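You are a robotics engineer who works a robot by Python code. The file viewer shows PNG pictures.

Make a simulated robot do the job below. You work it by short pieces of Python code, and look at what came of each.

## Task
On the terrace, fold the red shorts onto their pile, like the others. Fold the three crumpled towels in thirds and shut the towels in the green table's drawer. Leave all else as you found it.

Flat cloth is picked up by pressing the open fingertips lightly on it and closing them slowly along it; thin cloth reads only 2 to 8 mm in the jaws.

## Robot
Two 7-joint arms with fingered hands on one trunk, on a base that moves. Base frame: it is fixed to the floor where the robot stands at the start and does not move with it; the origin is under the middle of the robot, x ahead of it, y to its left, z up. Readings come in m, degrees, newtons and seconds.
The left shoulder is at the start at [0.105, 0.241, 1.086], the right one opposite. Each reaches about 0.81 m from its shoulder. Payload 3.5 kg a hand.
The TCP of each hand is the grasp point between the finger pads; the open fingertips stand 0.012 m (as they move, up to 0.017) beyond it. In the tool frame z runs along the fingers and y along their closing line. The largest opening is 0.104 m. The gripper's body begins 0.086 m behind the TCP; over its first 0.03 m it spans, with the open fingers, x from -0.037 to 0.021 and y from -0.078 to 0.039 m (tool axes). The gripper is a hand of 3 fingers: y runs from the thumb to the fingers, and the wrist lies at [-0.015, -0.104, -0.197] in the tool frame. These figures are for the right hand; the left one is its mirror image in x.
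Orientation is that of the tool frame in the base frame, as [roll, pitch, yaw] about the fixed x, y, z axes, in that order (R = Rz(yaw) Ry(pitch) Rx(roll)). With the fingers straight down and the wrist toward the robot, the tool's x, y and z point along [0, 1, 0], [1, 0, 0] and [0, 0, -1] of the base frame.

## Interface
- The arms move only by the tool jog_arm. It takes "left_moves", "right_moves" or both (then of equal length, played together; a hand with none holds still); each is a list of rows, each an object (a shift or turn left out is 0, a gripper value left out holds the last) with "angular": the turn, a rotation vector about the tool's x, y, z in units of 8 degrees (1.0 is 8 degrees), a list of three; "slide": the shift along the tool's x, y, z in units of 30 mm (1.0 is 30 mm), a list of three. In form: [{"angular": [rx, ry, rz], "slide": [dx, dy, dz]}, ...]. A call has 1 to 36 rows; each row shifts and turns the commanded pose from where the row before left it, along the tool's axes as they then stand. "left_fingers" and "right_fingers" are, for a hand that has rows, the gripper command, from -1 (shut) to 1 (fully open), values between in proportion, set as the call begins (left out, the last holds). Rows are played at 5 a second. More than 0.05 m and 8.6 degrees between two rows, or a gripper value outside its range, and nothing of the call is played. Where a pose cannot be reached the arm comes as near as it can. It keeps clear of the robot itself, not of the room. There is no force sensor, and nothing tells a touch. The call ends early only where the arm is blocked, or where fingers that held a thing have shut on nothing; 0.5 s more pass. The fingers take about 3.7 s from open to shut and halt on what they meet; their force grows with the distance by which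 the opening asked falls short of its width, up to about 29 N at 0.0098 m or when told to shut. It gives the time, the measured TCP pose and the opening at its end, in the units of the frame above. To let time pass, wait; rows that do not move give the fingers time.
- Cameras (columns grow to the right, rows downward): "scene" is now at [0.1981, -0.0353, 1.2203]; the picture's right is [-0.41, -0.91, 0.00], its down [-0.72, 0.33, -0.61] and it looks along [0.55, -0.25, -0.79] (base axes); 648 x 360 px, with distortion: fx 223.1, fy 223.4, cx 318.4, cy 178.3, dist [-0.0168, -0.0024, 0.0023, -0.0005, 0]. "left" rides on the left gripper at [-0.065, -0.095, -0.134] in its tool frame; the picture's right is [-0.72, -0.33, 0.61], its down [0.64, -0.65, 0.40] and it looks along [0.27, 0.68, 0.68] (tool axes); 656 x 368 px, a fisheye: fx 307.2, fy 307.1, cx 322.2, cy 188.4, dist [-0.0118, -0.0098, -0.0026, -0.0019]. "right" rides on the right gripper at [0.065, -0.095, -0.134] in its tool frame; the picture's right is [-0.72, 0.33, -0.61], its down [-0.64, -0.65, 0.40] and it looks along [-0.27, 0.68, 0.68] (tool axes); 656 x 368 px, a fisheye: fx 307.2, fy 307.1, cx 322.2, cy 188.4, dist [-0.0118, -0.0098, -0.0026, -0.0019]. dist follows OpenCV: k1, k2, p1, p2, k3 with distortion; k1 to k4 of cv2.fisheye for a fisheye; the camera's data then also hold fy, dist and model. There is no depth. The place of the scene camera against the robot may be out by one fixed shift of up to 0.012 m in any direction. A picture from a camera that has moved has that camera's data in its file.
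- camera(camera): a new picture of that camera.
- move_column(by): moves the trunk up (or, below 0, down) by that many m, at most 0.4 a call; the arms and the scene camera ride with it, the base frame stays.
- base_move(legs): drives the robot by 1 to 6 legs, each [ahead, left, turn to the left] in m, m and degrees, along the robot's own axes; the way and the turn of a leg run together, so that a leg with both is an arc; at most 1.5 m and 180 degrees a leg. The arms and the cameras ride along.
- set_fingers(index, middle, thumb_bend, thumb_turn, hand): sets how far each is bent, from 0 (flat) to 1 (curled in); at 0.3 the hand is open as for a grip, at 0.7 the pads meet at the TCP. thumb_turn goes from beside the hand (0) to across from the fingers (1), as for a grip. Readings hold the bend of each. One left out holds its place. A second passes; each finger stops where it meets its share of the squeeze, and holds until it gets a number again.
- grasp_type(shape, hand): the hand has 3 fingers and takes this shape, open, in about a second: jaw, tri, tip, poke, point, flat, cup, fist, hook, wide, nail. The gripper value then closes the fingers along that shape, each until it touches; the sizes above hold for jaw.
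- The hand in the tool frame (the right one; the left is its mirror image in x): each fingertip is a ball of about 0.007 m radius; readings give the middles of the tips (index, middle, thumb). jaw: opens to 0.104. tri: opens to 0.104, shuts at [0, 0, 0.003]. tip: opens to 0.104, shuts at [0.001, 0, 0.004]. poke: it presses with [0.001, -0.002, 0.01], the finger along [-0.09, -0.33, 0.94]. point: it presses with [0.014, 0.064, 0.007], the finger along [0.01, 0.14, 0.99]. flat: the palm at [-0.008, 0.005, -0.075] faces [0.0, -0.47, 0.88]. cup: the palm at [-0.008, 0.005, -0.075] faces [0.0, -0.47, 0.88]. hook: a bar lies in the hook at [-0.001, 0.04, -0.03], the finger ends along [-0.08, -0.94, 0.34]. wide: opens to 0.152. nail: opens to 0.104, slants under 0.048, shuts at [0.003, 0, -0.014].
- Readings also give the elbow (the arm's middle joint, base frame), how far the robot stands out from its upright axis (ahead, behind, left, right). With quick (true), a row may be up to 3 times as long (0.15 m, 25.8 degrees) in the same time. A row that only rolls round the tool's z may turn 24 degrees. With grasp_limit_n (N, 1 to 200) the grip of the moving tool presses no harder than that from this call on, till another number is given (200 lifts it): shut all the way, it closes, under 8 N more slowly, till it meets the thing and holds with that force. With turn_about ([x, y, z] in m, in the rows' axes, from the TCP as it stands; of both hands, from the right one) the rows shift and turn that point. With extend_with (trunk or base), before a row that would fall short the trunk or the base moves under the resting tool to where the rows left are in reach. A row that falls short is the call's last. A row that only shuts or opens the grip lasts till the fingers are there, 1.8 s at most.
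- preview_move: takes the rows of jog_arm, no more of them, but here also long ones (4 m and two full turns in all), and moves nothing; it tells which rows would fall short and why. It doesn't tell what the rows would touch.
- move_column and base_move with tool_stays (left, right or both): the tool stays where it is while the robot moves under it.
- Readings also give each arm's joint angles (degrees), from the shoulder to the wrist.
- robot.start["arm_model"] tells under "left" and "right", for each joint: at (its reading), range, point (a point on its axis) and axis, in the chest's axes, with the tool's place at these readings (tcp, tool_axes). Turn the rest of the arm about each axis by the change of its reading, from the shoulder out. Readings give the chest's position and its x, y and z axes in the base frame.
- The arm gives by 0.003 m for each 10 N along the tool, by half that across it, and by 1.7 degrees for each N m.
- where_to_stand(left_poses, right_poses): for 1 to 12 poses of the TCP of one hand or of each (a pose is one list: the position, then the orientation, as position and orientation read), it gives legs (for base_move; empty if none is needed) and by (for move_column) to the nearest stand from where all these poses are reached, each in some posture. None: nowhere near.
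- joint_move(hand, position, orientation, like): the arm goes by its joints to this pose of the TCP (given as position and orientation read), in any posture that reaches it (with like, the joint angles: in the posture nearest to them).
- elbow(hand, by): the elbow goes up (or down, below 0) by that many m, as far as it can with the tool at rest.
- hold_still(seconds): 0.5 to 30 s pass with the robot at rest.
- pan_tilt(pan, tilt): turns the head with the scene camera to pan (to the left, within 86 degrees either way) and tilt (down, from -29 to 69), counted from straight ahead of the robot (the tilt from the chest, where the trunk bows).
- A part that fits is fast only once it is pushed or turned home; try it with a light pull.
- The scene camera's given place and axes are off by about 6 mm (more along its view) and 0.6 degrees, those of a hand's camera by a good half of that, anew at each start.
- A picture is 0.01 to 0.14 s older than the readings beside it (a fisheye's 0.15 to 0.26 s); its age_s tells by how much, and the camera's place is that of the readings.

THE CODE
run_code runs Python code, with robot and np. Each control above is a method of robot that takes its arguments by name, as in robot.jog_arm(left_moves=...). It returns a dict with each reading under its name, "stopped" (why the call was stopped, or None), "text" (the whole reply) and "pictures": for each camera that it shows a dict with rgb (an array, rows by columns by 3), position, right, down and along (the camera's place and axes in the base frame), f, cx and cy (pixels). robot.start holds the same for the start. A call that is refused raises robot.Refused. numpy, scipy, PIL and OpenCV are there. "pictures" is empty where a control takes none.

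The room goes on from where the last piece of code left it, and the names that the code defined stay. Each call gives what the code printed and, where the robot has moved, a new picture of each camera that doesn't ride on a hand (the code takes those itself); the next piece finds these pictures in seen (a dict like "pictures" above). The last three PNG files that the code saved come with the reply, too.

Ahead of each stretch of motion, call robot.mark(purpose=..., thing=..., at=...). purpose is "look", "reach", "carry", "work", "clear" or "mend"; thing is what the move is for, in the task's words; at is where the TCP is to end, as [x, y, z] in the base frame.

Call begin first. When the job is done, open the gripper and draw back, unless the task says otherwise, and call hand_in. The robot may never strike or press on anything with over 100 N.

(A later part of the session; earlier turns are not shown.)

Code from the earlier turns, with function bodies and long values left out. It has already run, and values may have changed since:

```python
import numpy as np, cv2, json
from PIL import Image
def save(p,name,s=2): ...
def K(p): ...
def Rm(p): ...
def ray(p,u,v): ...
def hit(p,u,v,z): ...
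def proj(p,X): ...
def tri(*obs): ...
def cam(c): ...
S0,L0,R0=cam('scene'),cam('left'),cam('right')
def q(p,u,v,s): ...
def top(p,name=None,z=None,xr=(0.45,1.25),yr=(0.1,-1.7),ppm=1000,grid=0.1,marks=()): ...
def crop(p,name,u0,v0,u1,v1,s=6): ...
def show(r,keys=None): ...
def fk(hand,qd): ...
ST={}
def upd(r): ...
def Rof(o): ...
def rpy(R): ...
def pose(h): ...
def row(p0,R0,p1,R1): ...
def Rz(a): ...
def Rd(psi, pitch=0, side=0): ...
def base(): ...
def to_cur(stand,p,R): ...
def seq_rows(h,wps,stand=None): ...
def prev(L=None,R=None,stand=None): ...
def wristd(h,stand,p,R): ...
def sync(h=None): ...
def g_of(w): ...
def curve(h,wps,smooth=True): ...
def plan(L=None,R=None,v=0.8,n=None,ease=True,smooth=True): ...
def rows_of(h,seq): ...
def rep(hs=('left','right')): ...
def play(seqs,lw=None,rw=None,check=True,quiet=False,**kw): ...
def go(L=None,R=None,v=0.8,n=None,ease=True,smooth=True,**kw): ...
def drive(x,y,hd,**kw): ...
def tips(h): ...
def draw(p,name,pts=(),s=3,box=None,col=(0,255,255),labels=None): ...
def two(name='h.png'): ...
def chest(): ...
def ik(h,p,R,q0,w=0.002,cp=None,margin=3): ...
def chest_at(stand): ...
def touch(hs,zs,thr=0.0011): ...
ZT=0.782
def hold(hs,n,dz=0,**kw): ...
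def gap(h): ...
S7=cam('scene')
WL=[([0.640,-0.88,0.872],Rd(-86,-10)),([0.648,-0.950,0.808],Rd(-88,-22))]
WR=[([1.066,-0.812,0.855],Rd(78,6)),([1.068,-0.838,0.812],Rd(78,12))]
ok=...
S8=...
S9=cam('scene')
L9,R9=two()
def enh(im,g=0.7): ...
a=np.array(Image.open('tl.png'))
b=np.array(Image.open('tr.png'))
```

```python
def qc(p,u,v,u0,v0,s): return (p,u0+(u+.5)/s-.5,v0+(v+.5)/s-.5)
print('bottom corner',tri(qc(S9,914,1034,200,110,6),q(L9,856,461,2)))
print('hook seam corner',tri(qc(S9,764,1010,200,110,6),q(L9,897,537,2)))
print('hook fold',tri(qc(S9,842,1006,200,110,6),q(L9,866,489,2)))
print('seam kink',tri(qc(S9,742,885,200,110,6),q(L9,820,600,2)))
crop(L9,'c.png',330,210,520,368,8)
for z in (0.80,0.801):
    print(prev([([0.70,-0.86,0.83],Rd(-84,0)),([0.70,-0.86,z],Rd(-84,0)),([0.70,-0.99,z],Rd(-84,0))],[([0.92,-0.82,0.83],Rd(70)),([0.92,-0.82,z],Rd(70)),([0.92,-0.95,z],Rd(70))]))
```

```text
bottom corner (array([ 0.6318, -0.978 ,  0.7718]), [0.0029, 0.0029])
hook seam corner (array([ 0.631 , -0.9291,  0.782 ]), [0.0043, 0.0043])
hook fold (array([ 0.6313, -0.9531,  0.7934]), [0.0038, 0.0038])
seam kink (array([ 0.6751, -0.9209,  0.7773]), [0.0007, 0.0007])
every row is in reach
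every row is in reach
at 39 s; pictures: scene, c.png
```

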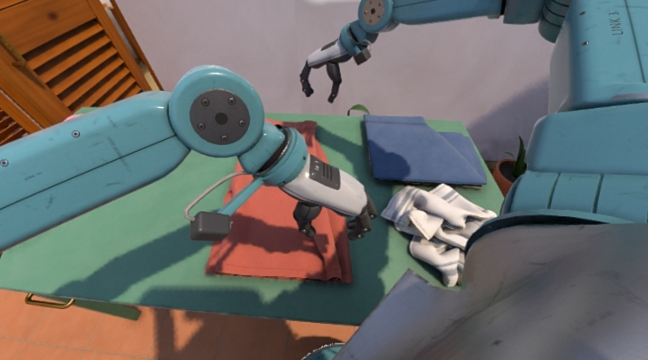

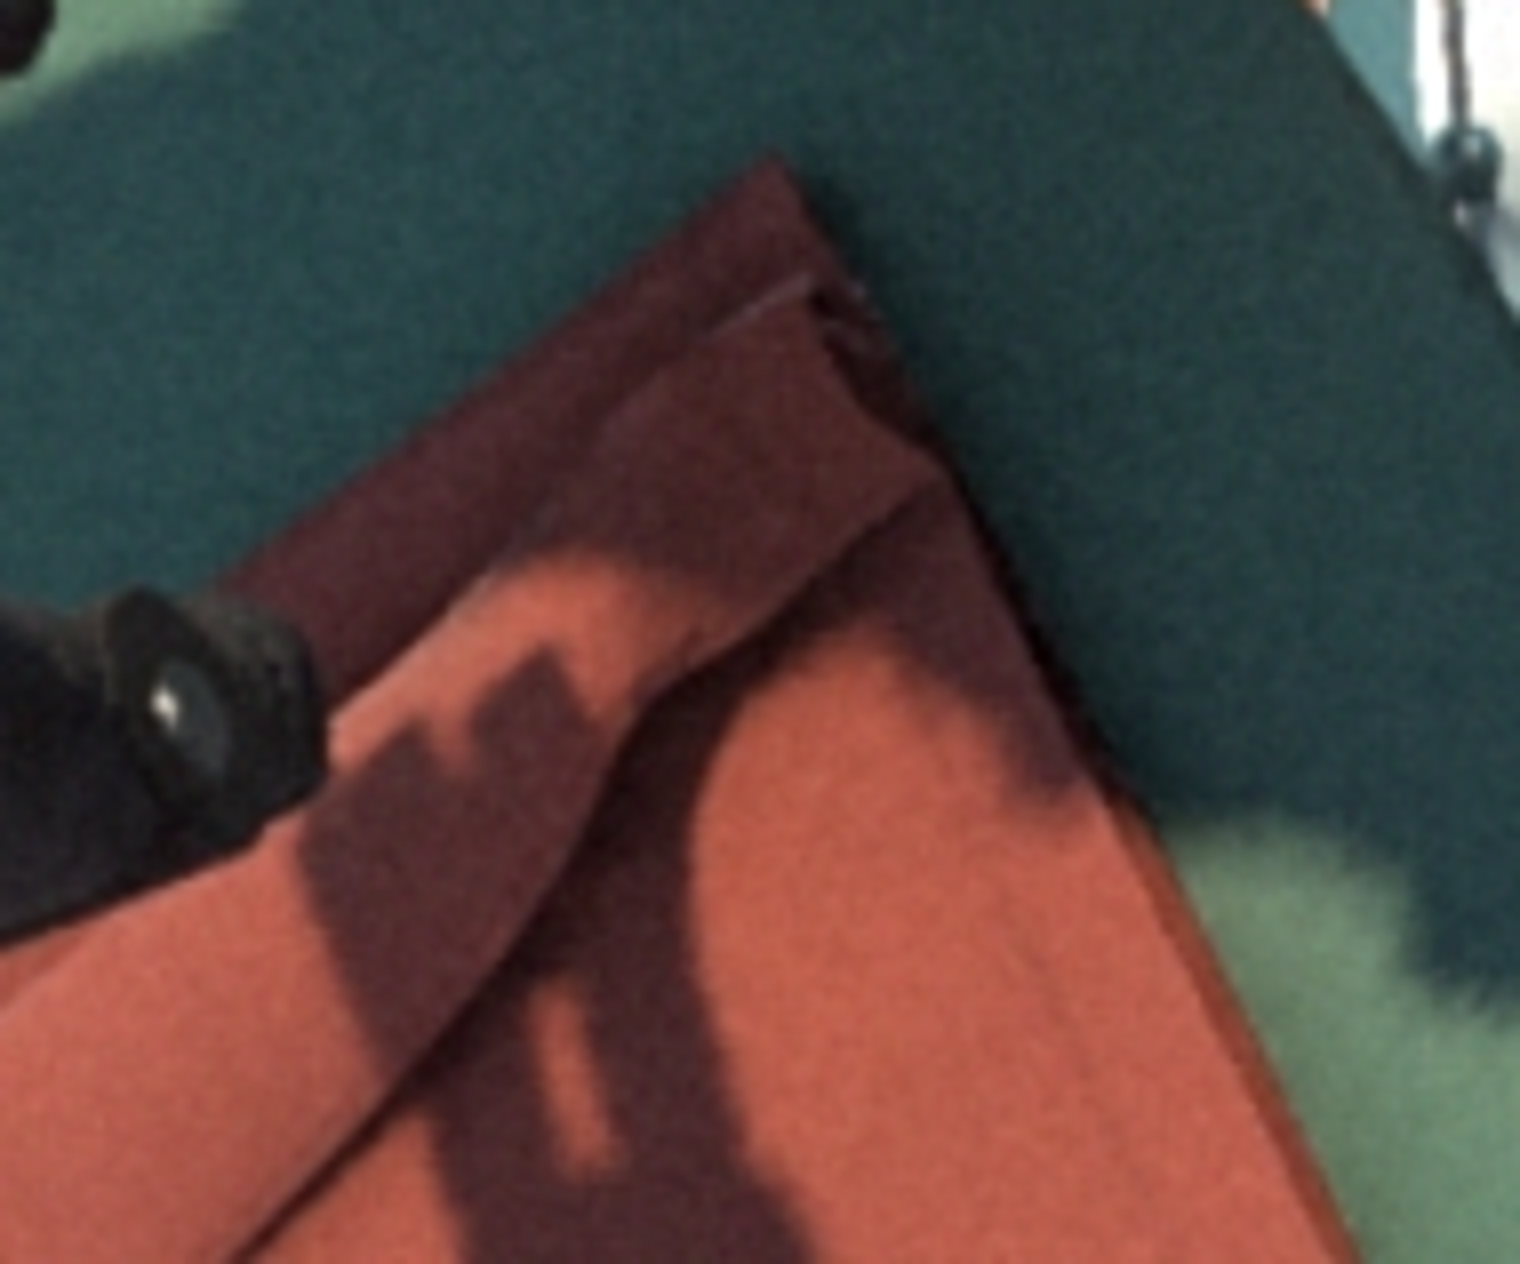

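```python
robot.mark(purpose='mend',thing='red shorts (turned-back side seam)',at=[0.69,-0.985,0.803])
RL=Rd(-84,-6); RR=Rd(70,6)
r=go(L=[([0.69,-0.845,0.84],RL),([0.69,-0.853,0.803],RL)],R=[([0.93,-0.79,0.84],RR),([0.93,-0.797,0.802],RR)],v=0.7,quiet=True)
r=go(L=[([0.69,-0.975,0.803],RL)],R=[([0.93,-0.925,0.802],RR)],v=0.3)
S9=cam('scene'); L9,R9=two(); top(S9,'t.png',xr=(0.5,1.2),yr=(-0.45,-1.45),ppm=1500,grid=0.05)
```

```text
left [ 0.6898 -0.9752  0.8028] [-174.1, 0.1, 6.0] w 0.0453 err mm [-0.2 -0.2 -0.2] elbow [0.51, -0.681, 1.01] q [87.2, -21.0, -91.5, 79.9, 90.8, -65.1, -33.5]
right [ 0.9294 -0.9258  0.8018] [173.8, 0.0, 160.1] w 0.0451 err mm [-0.6 -0.8 -0.2] elbow [0.844, -1.202, 1.214] q [-17.1, 124.2, -14.0, 121.0, 136.4, 10.5, -31.9]
at 43 s; pictures: scene, h.png, t.png
```

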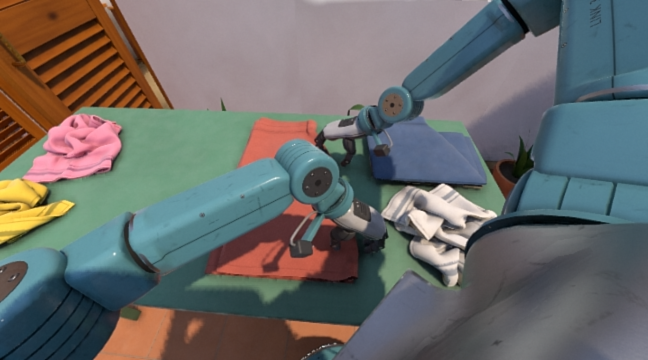

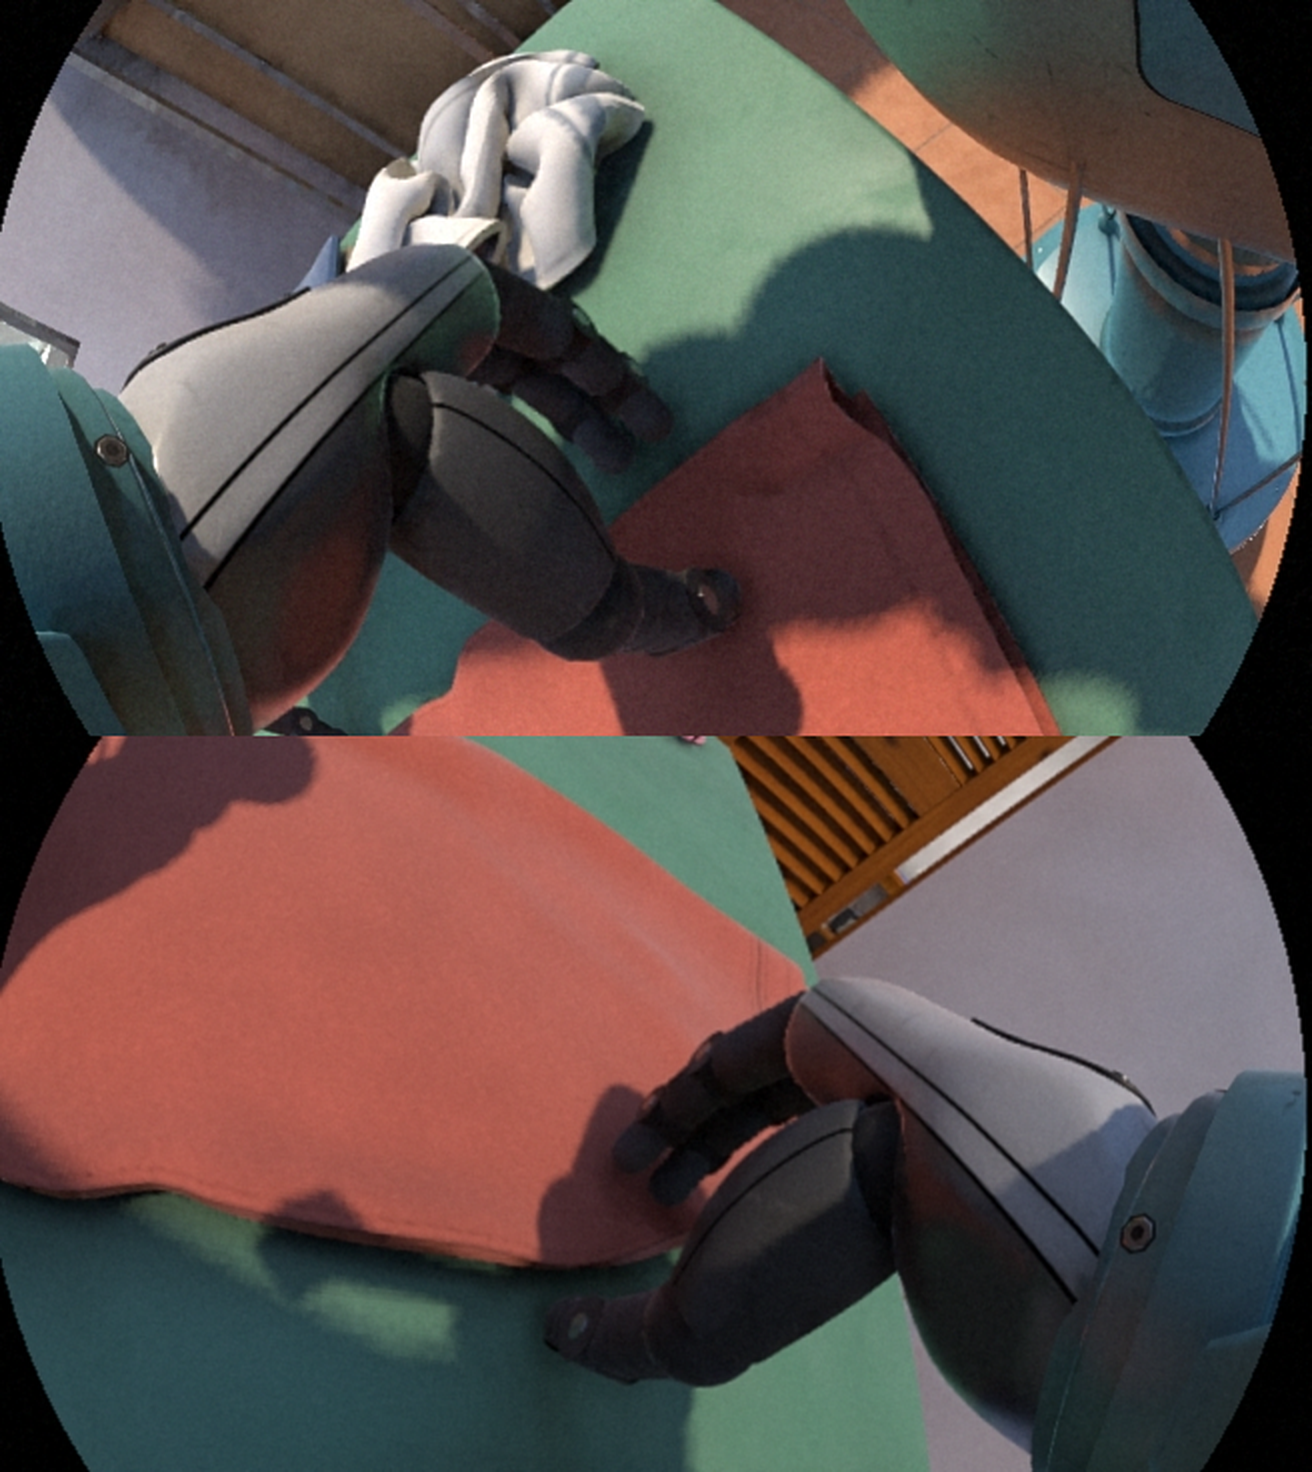

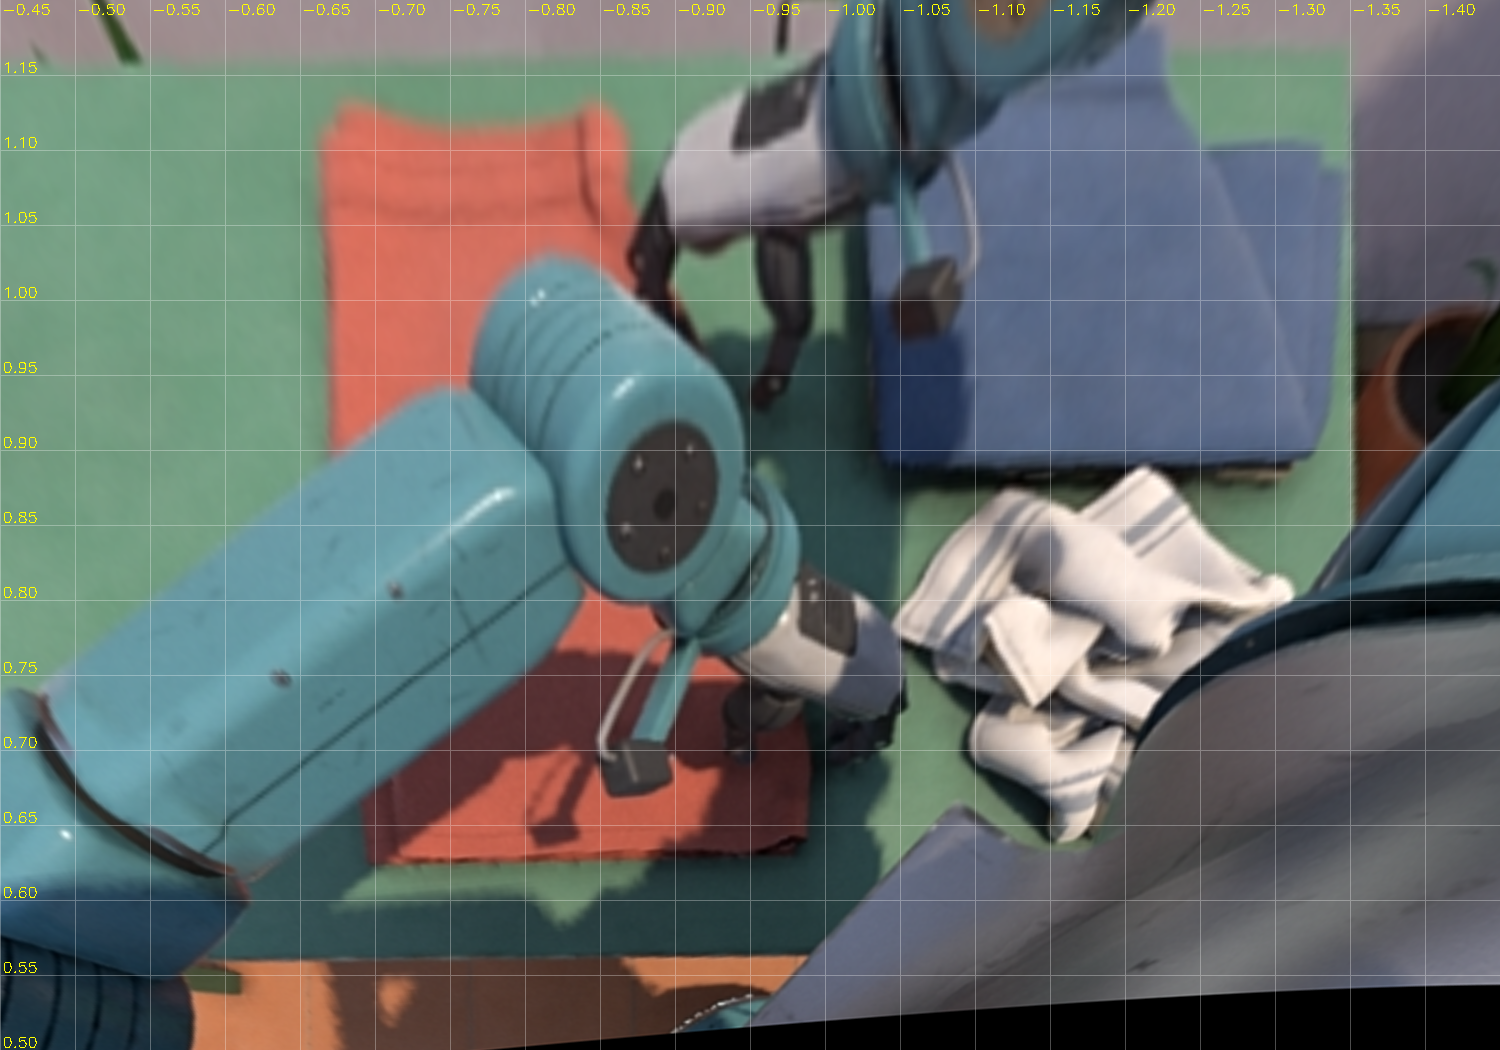

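```python
st=(0.32,-0.79,0)
robot.mark(purpose='reach',thing='red shorts (both edges at mid-length)',at=[0.851,-0.69,0.92])
Lp=to_cur(st,[0.851,-0.66,0.93],Rd(-10))
r=go(L=[([0.70,-0.96,0.86],Rd(-78)),Lp],R=[([0.925,-0.94,0.86],Rd(70,3)),([0.90,-0.98,0.97],Rd(60))],lw=0.06,rw=0.06)
if r and not r['stopped']:
    drive(*st)
    qn=ik('right',[0.851,-0.945,0.93],Rd(10),[70,25,-60,90,60,-70,20]); print(qn,ST['right_joint angles'],pose('right')[0])
    try:
        r=upd(robot.joint_move(hand='right',position=[0.851,-0.945,0.93],orientation=list(map(float,rpy(Rd(10)))),like=list(map(float,qn[0])))); sync(); print(r['stopped'],r['time_s'])
    except robot.Refused as e: print('refused',e)
    upd(robot.pan_tilt(pan=0,tilt=52)); rep()
    S10=cam('scene'); L10,R10=two(); top(S10,'t.png',xr=(0.5,1.2),yr=(-0.45,-1.45),ppm=1500,grid=0.05)
```

```text
left [ 0.6045 -0.5432  0.9302] [-180.0, 0.0, 127.1] w 0.0579 err mm [-0.4  0.2  0.2] elbow [0.26, -0.477, 1.094] q [104.6, 43.6, -82.7, 121.1, 60.4, -82.3, 68.4]
right [ 0.8995 -0.9799  0.9699] [179.9, 0.0, 149.9] w 0.0574 err mm [-0.5  0.1 -0.1] elbow [0.722, -1.291, 1.286] q [32.3, 134.5, -28.1, 132.4, 118.2, -24.7, 5.5]
base [ 0.3191 -0.7835 -0.1   ] None
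(array([ 78.4,  40.2, -51.1, 121.8,  51.1, -98. ,  52.7]), 0.0, array([ 0.653, -1.206,  0.998])) [32.3, 134.5, -28.1, 132.4, 118.2, -24.7, 5.4] [ 0.7315 -1.1711  0.9699]
None 53.8
left [ 0.8505 -0.6573  0.9303] [180.0, 0.0, 80.0] w 0.0579 err mm [0.  0.1 0.1] elbow [0.664, -0.36, 1.094] q [104.6, 43.6, -82.7, 121.0, 60.3, -82.2, 68.3]
right [ 0.8506 -0.9453  0.9296] [-180.0, 0.0, 100.1] w 0.0576 err mm [ 0.  -0.4 -0.2] elbow [0.652, -1.208, 1.0] q [78.6, 40.5, -51.5, 121.9, 51.4, -97.6, 52.8]
at 55 s; pictures: scene, h.png, t.png
```

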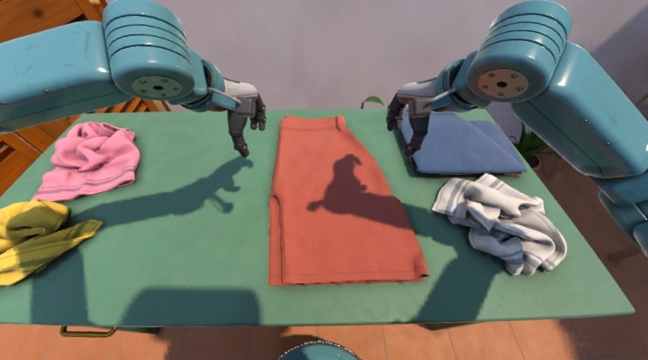

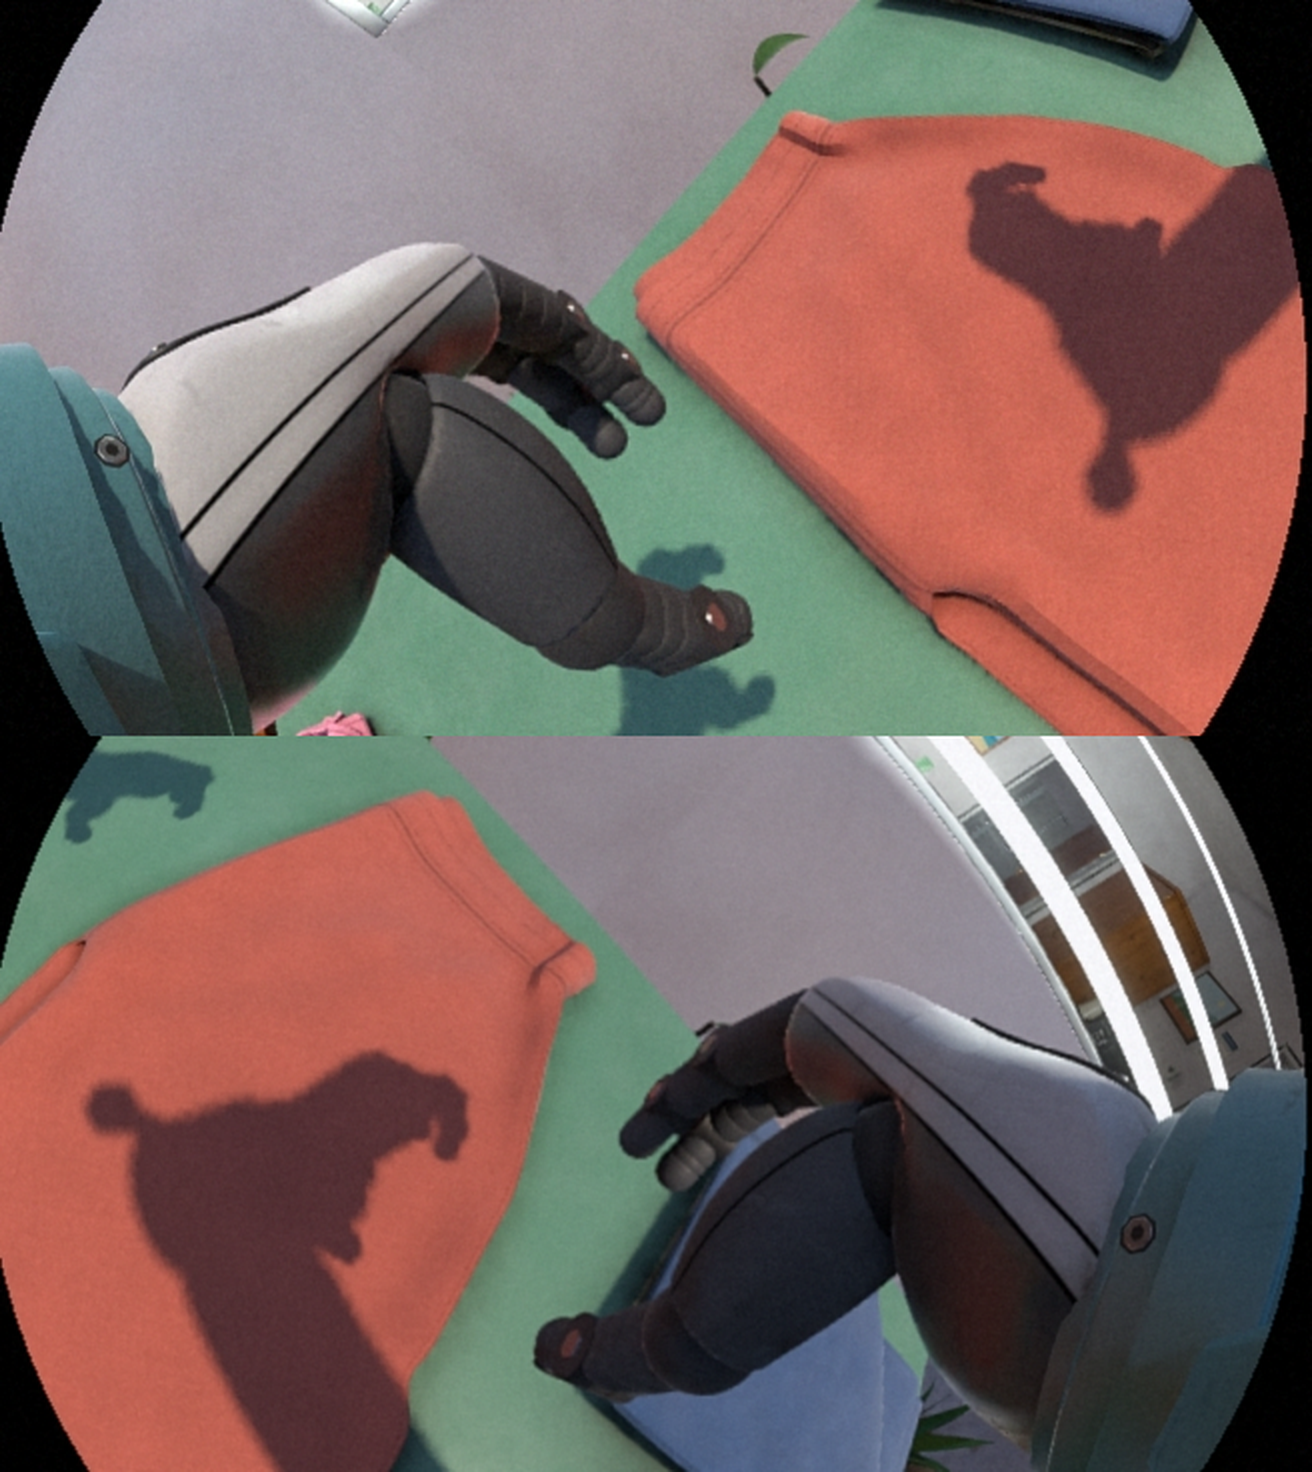

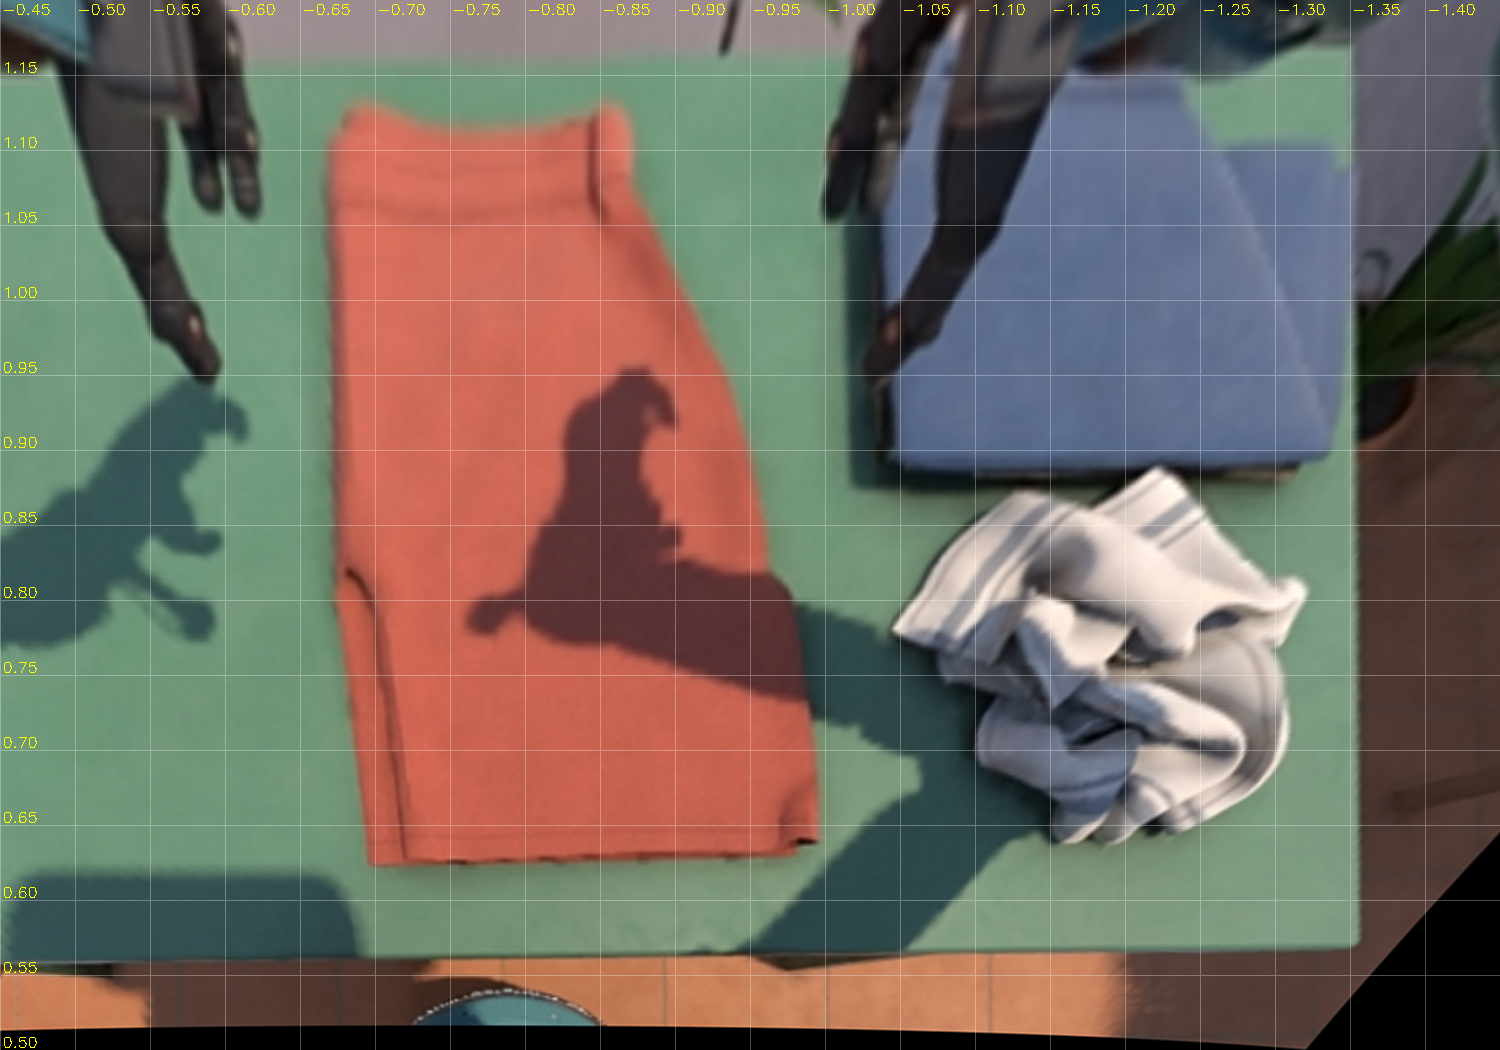

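```python
crop(S8,'c1.png',350,100,500,200,8); crop(S10,'c2.png',380,95,530,195,8)
Image.fromarray(np.vstack([np.array(Image.open('c1.png')),np.array(Image.open('c2.png'))])).save('c.png')
print('near-left top',tri(qc(S0,520,308,400,10,8),q(S7,1232,541,3)))
print('far-left top',tri(qc(S0,175,146,400,10,8),q(S7,1195,352,3)))
print('far-right top',tri(qc(S0,398,101,400,10,8),q(S7,1379,368,3)))
print('near-left, hand cams',tri(q(L10,1178,36,2),q(R10,612,1403-736,2)))
print(hit(*q(R10,575,1385-736,2),ZT))
robot.mark(purpose='reach',thing='red shorts (both edges at mid-length)',at=[0.853,-0.705,0.794])
PL=np.array([0.852,-0.703]); PR=np.array([0.855,-0.918])
r=go(L=[([*PL,0.85],Rd(-3,1.5)),([*PL,0.797],Rd(-3,1.5))],R=[([*PR,0.85],Rd(3,1.5)),([*PR,0.797],Rd(3,1.5))],v=0.6)
print(touch(['left','right'],[0.794,0.7915],thr=0.002))
L11,R11=two()
```

```text
near-left top (array([ 0.8648, -1.024 ,  0.8174]), [0.0017, 0.0017])
far-left top (array([ 1.129 , -1.0174,  0.8128]), [0.0004, 0.0004])
far-right top (array([ 1.1305, -1.2032,  0.8146]), [0.0008, 0.0008])
near-left, hand cams (array([ 0.8634, -1.0341,  0.8077]), [0.0001, 0.0001])
[ 0.86868694 -1.02340486  0.782     ]
left [ 0.8521 -0.7035  0.7975] [178.4, 0.0, 86.9] w 0.0581 err mm [ 0.1 -0.5  0.5] elbow [0.688, -0.4101, 1.022] q [90.4, 32.5, -93.7, 115.6, 36.5, -80.8, 86.1]
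right [ 0.8552 -0.9174  0.7972] [178.7, -0.3, 93.0] w 0.0576 err mm [0.2 0.6 0.2] elbow [0.631, -1.187, 0.933] q [64.2, 36.4, -62.6, 118.1, 28.0, -88.1, 63.2]
left 0.794 err [ 0.1 -0.6  2.2] rot [-0.1 -0.   0.1] [0.47, 0.47, 0.49, 1.0] 0.0581
right 0.794 err [0.3 0.8 1.8] rot [0.1 0.3 0. ] [0.47, 0.47, 0.5, 1.0] 0.0576
right 0.7915 err [0.6 1.1 4.2] rot [0.2 0.4 0. ] [0.47, 0.47, 0.45, 1.0] 0.0625
{'right', 'left'}
at 58 s; pictures: scene, c2.png, c.png, h.png
```

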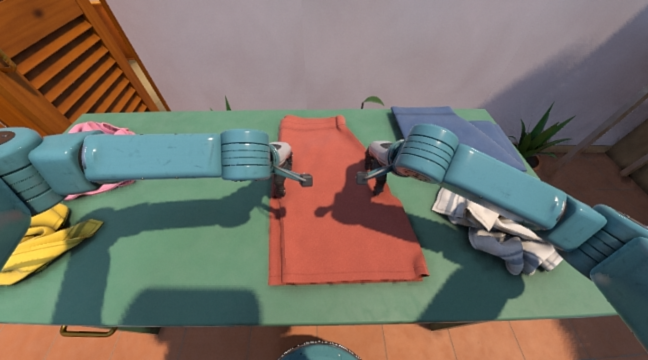

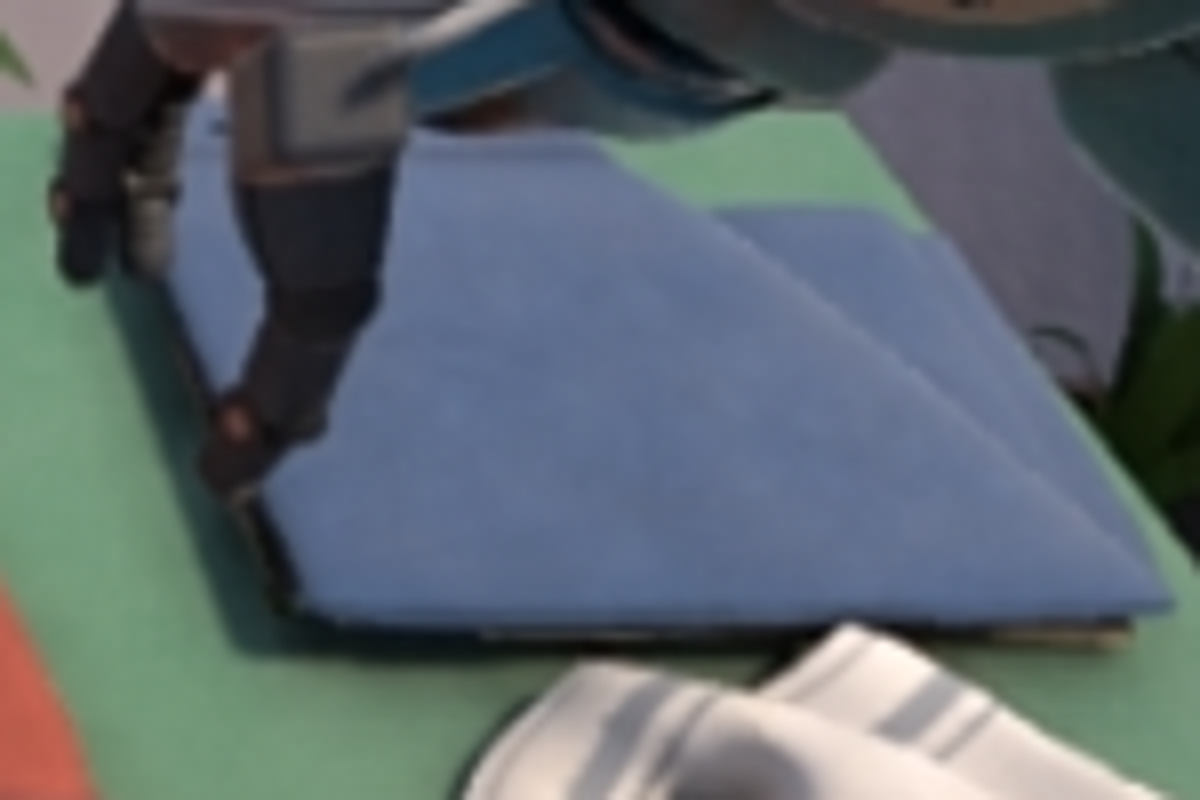

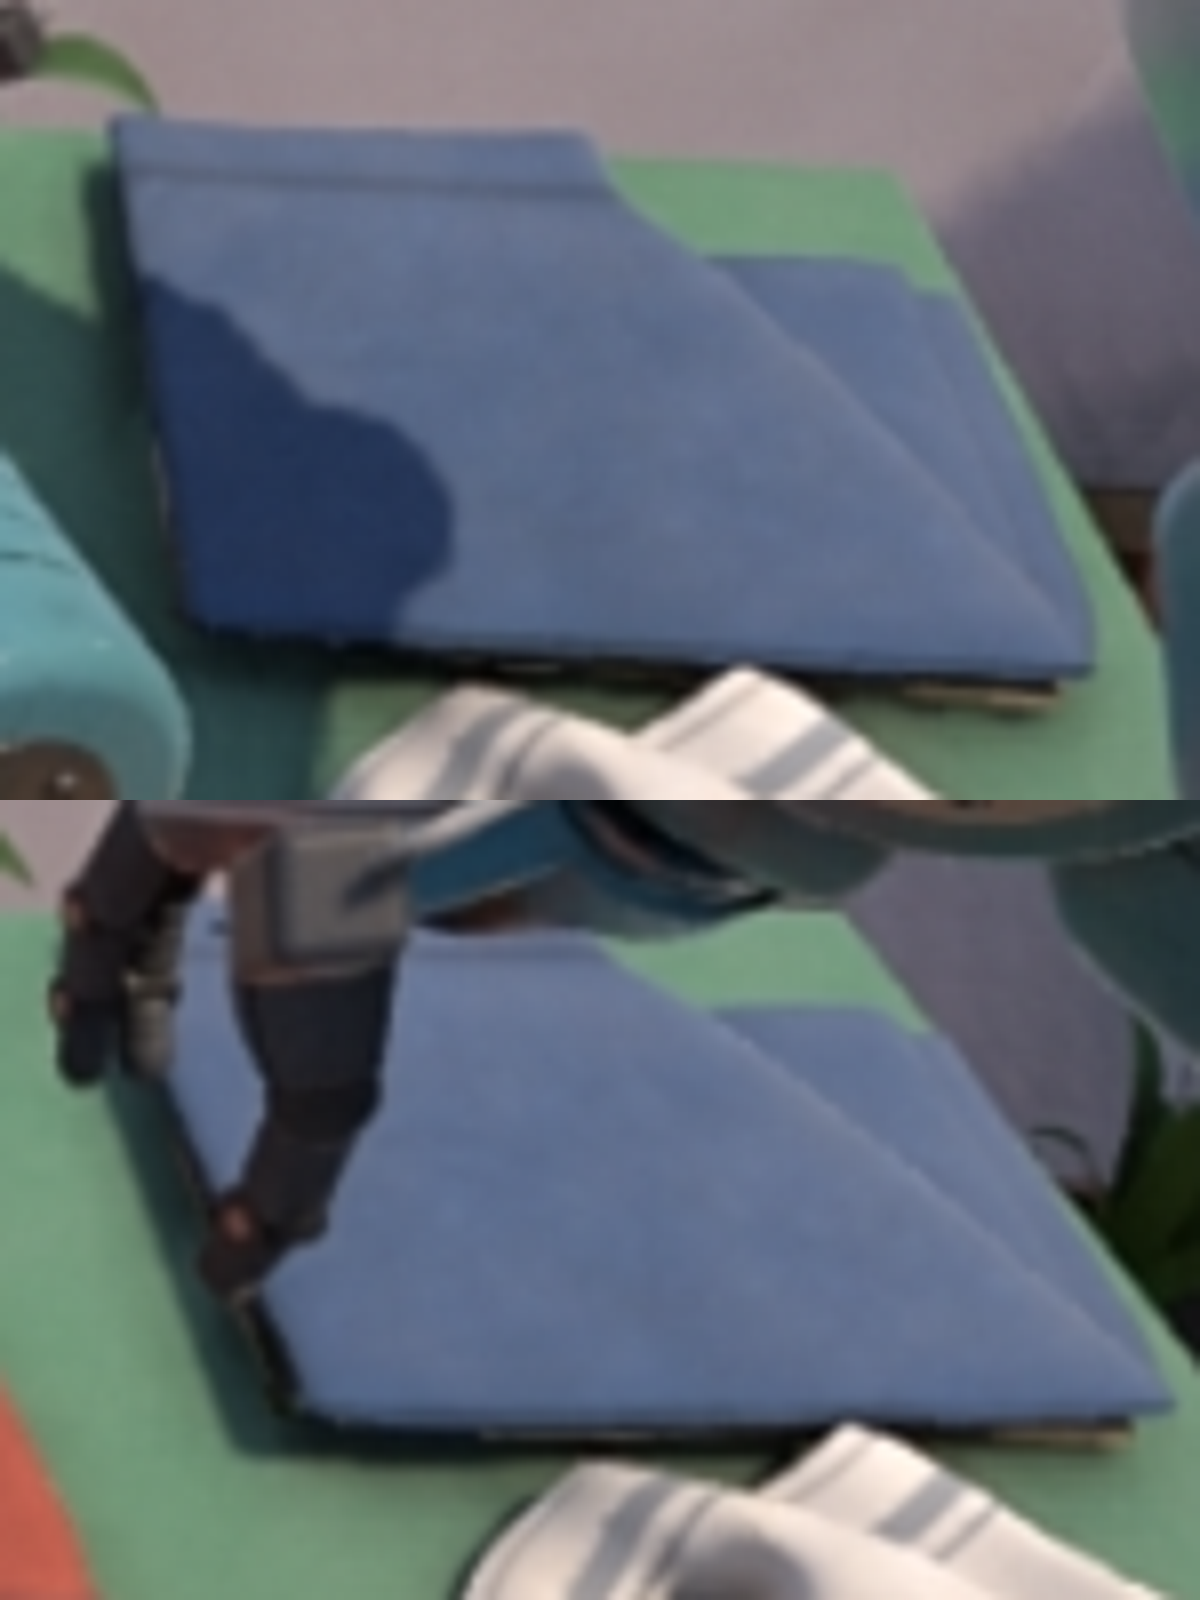

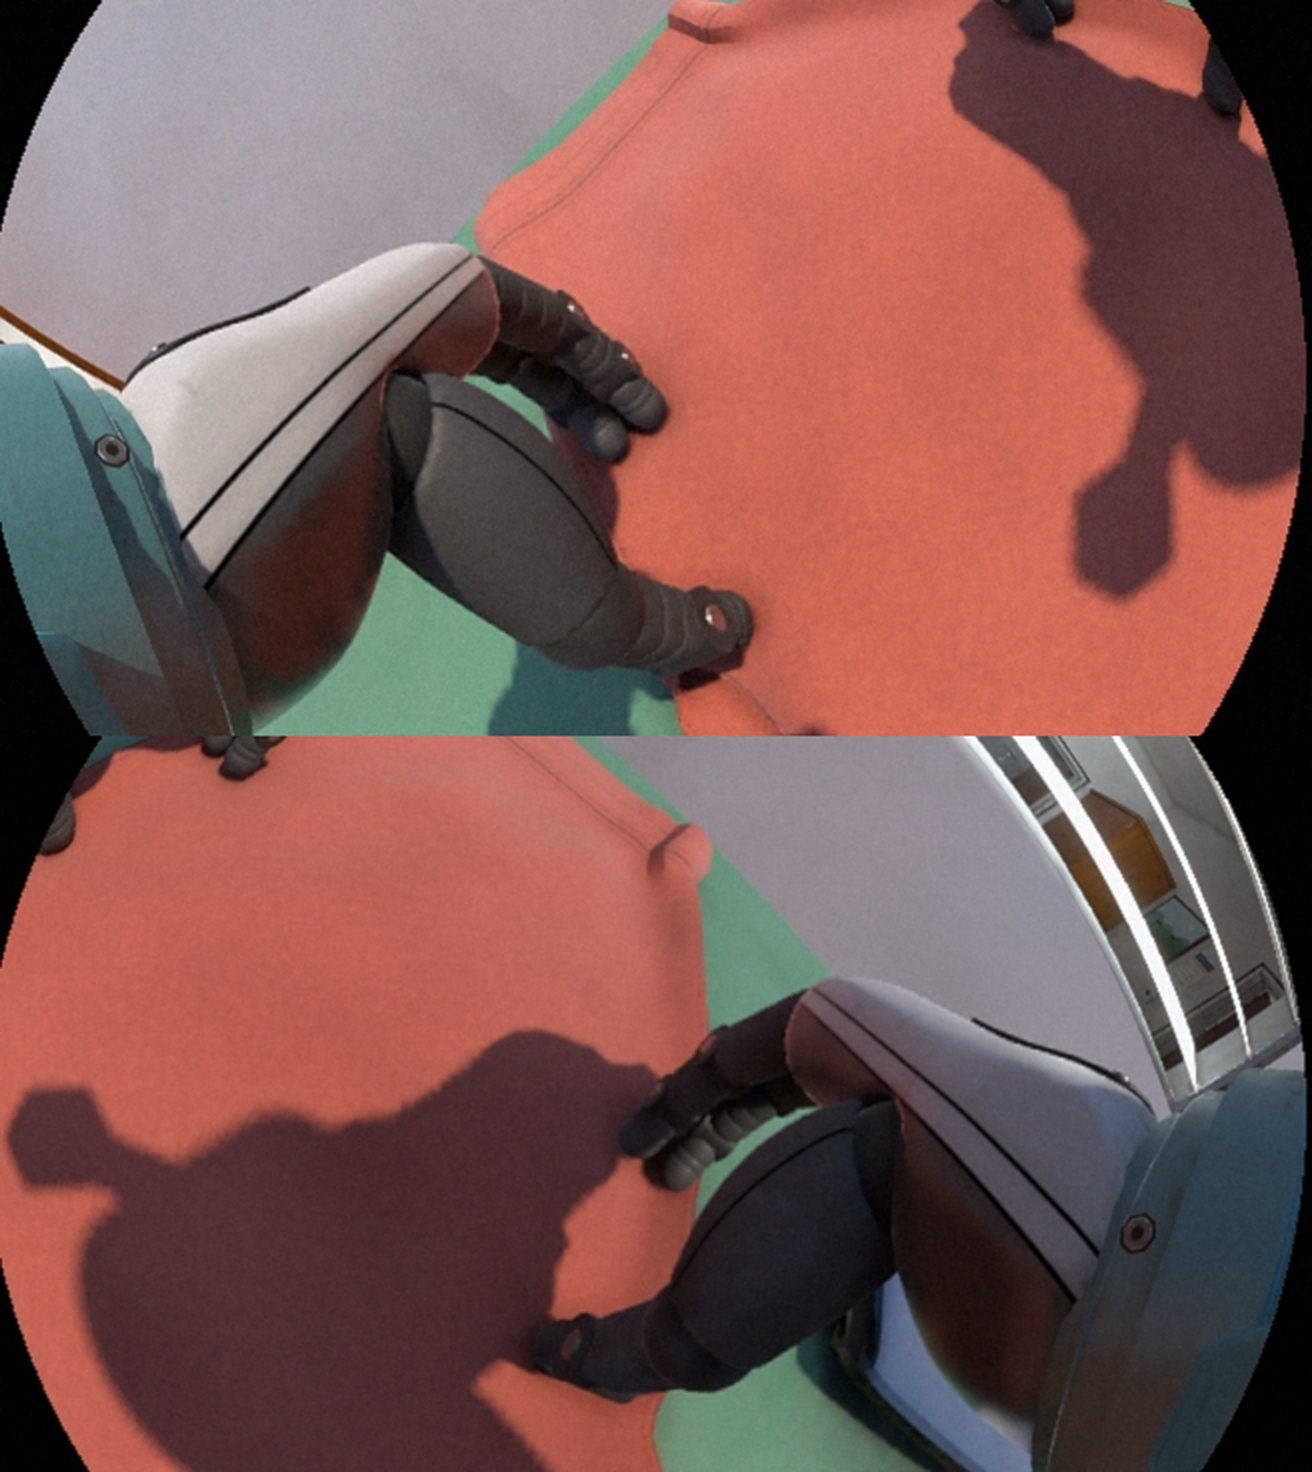

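```python
robot.mark(purpose='work',thing='red shorts (fold in half by lifting at mid-length)',at=[0.86,-0.70,1.08])
play({'left':[(np.r_[PL,0.7935],Rd(-3,1.5))]*13,'right':[(np.r_[PR,0.7935],Rd(3,1.5))]*13},lw=0,rw=0,check=False)
print(gap('left'),gap('right'),ST['left_fingertips'],ST['right_fingertips'])
if min(gap('left'),gap('right'))>0.010:
    go(L=[([*PL,0.86],Rd(-3,6))],R=[([*PR,0.86],Rd(3,6))],v=0.35)
    print(gap('left'),gap('right'))
S12=cam('scene'); crop(S12,'s.png',200,90,480,300,6); L12,R12=two()
```

```text
left [ 0.8523 -0.7042  0.7966] [178.3, 0.1, 86.9] w 0.0 err mm [ 0.3 -1.2  3.1] elbow [0.688, -0.41, 1.021] q [90.2, 32.4, -93.7, 115.5, 36.2, -80.6, 86.1]
right [ 0.8555 -0.9184  0.7956] [178.3, -0.2, 92.8] w 0.0004 err mm [ 0.5 -0.4  2.1] elbow [0.63, -1.187, 0.931] q [63.9, 36.4, -62.7, 118.1, 27.2, -88.0, 63.3]
0.0164 0.0042 [[-0.0065, 0.0031, 0.0037], [0.0122, 0.0021, 0.003], [0.0011, -0.0138, 0.0031]] [[0.0071, 0.0092, 0.0053], [-0.0099, 0.0032, 0.0022], [0.0026, 0.002, -0.0027]]
at 61 s; pictures: scene, s.png, h.png
```

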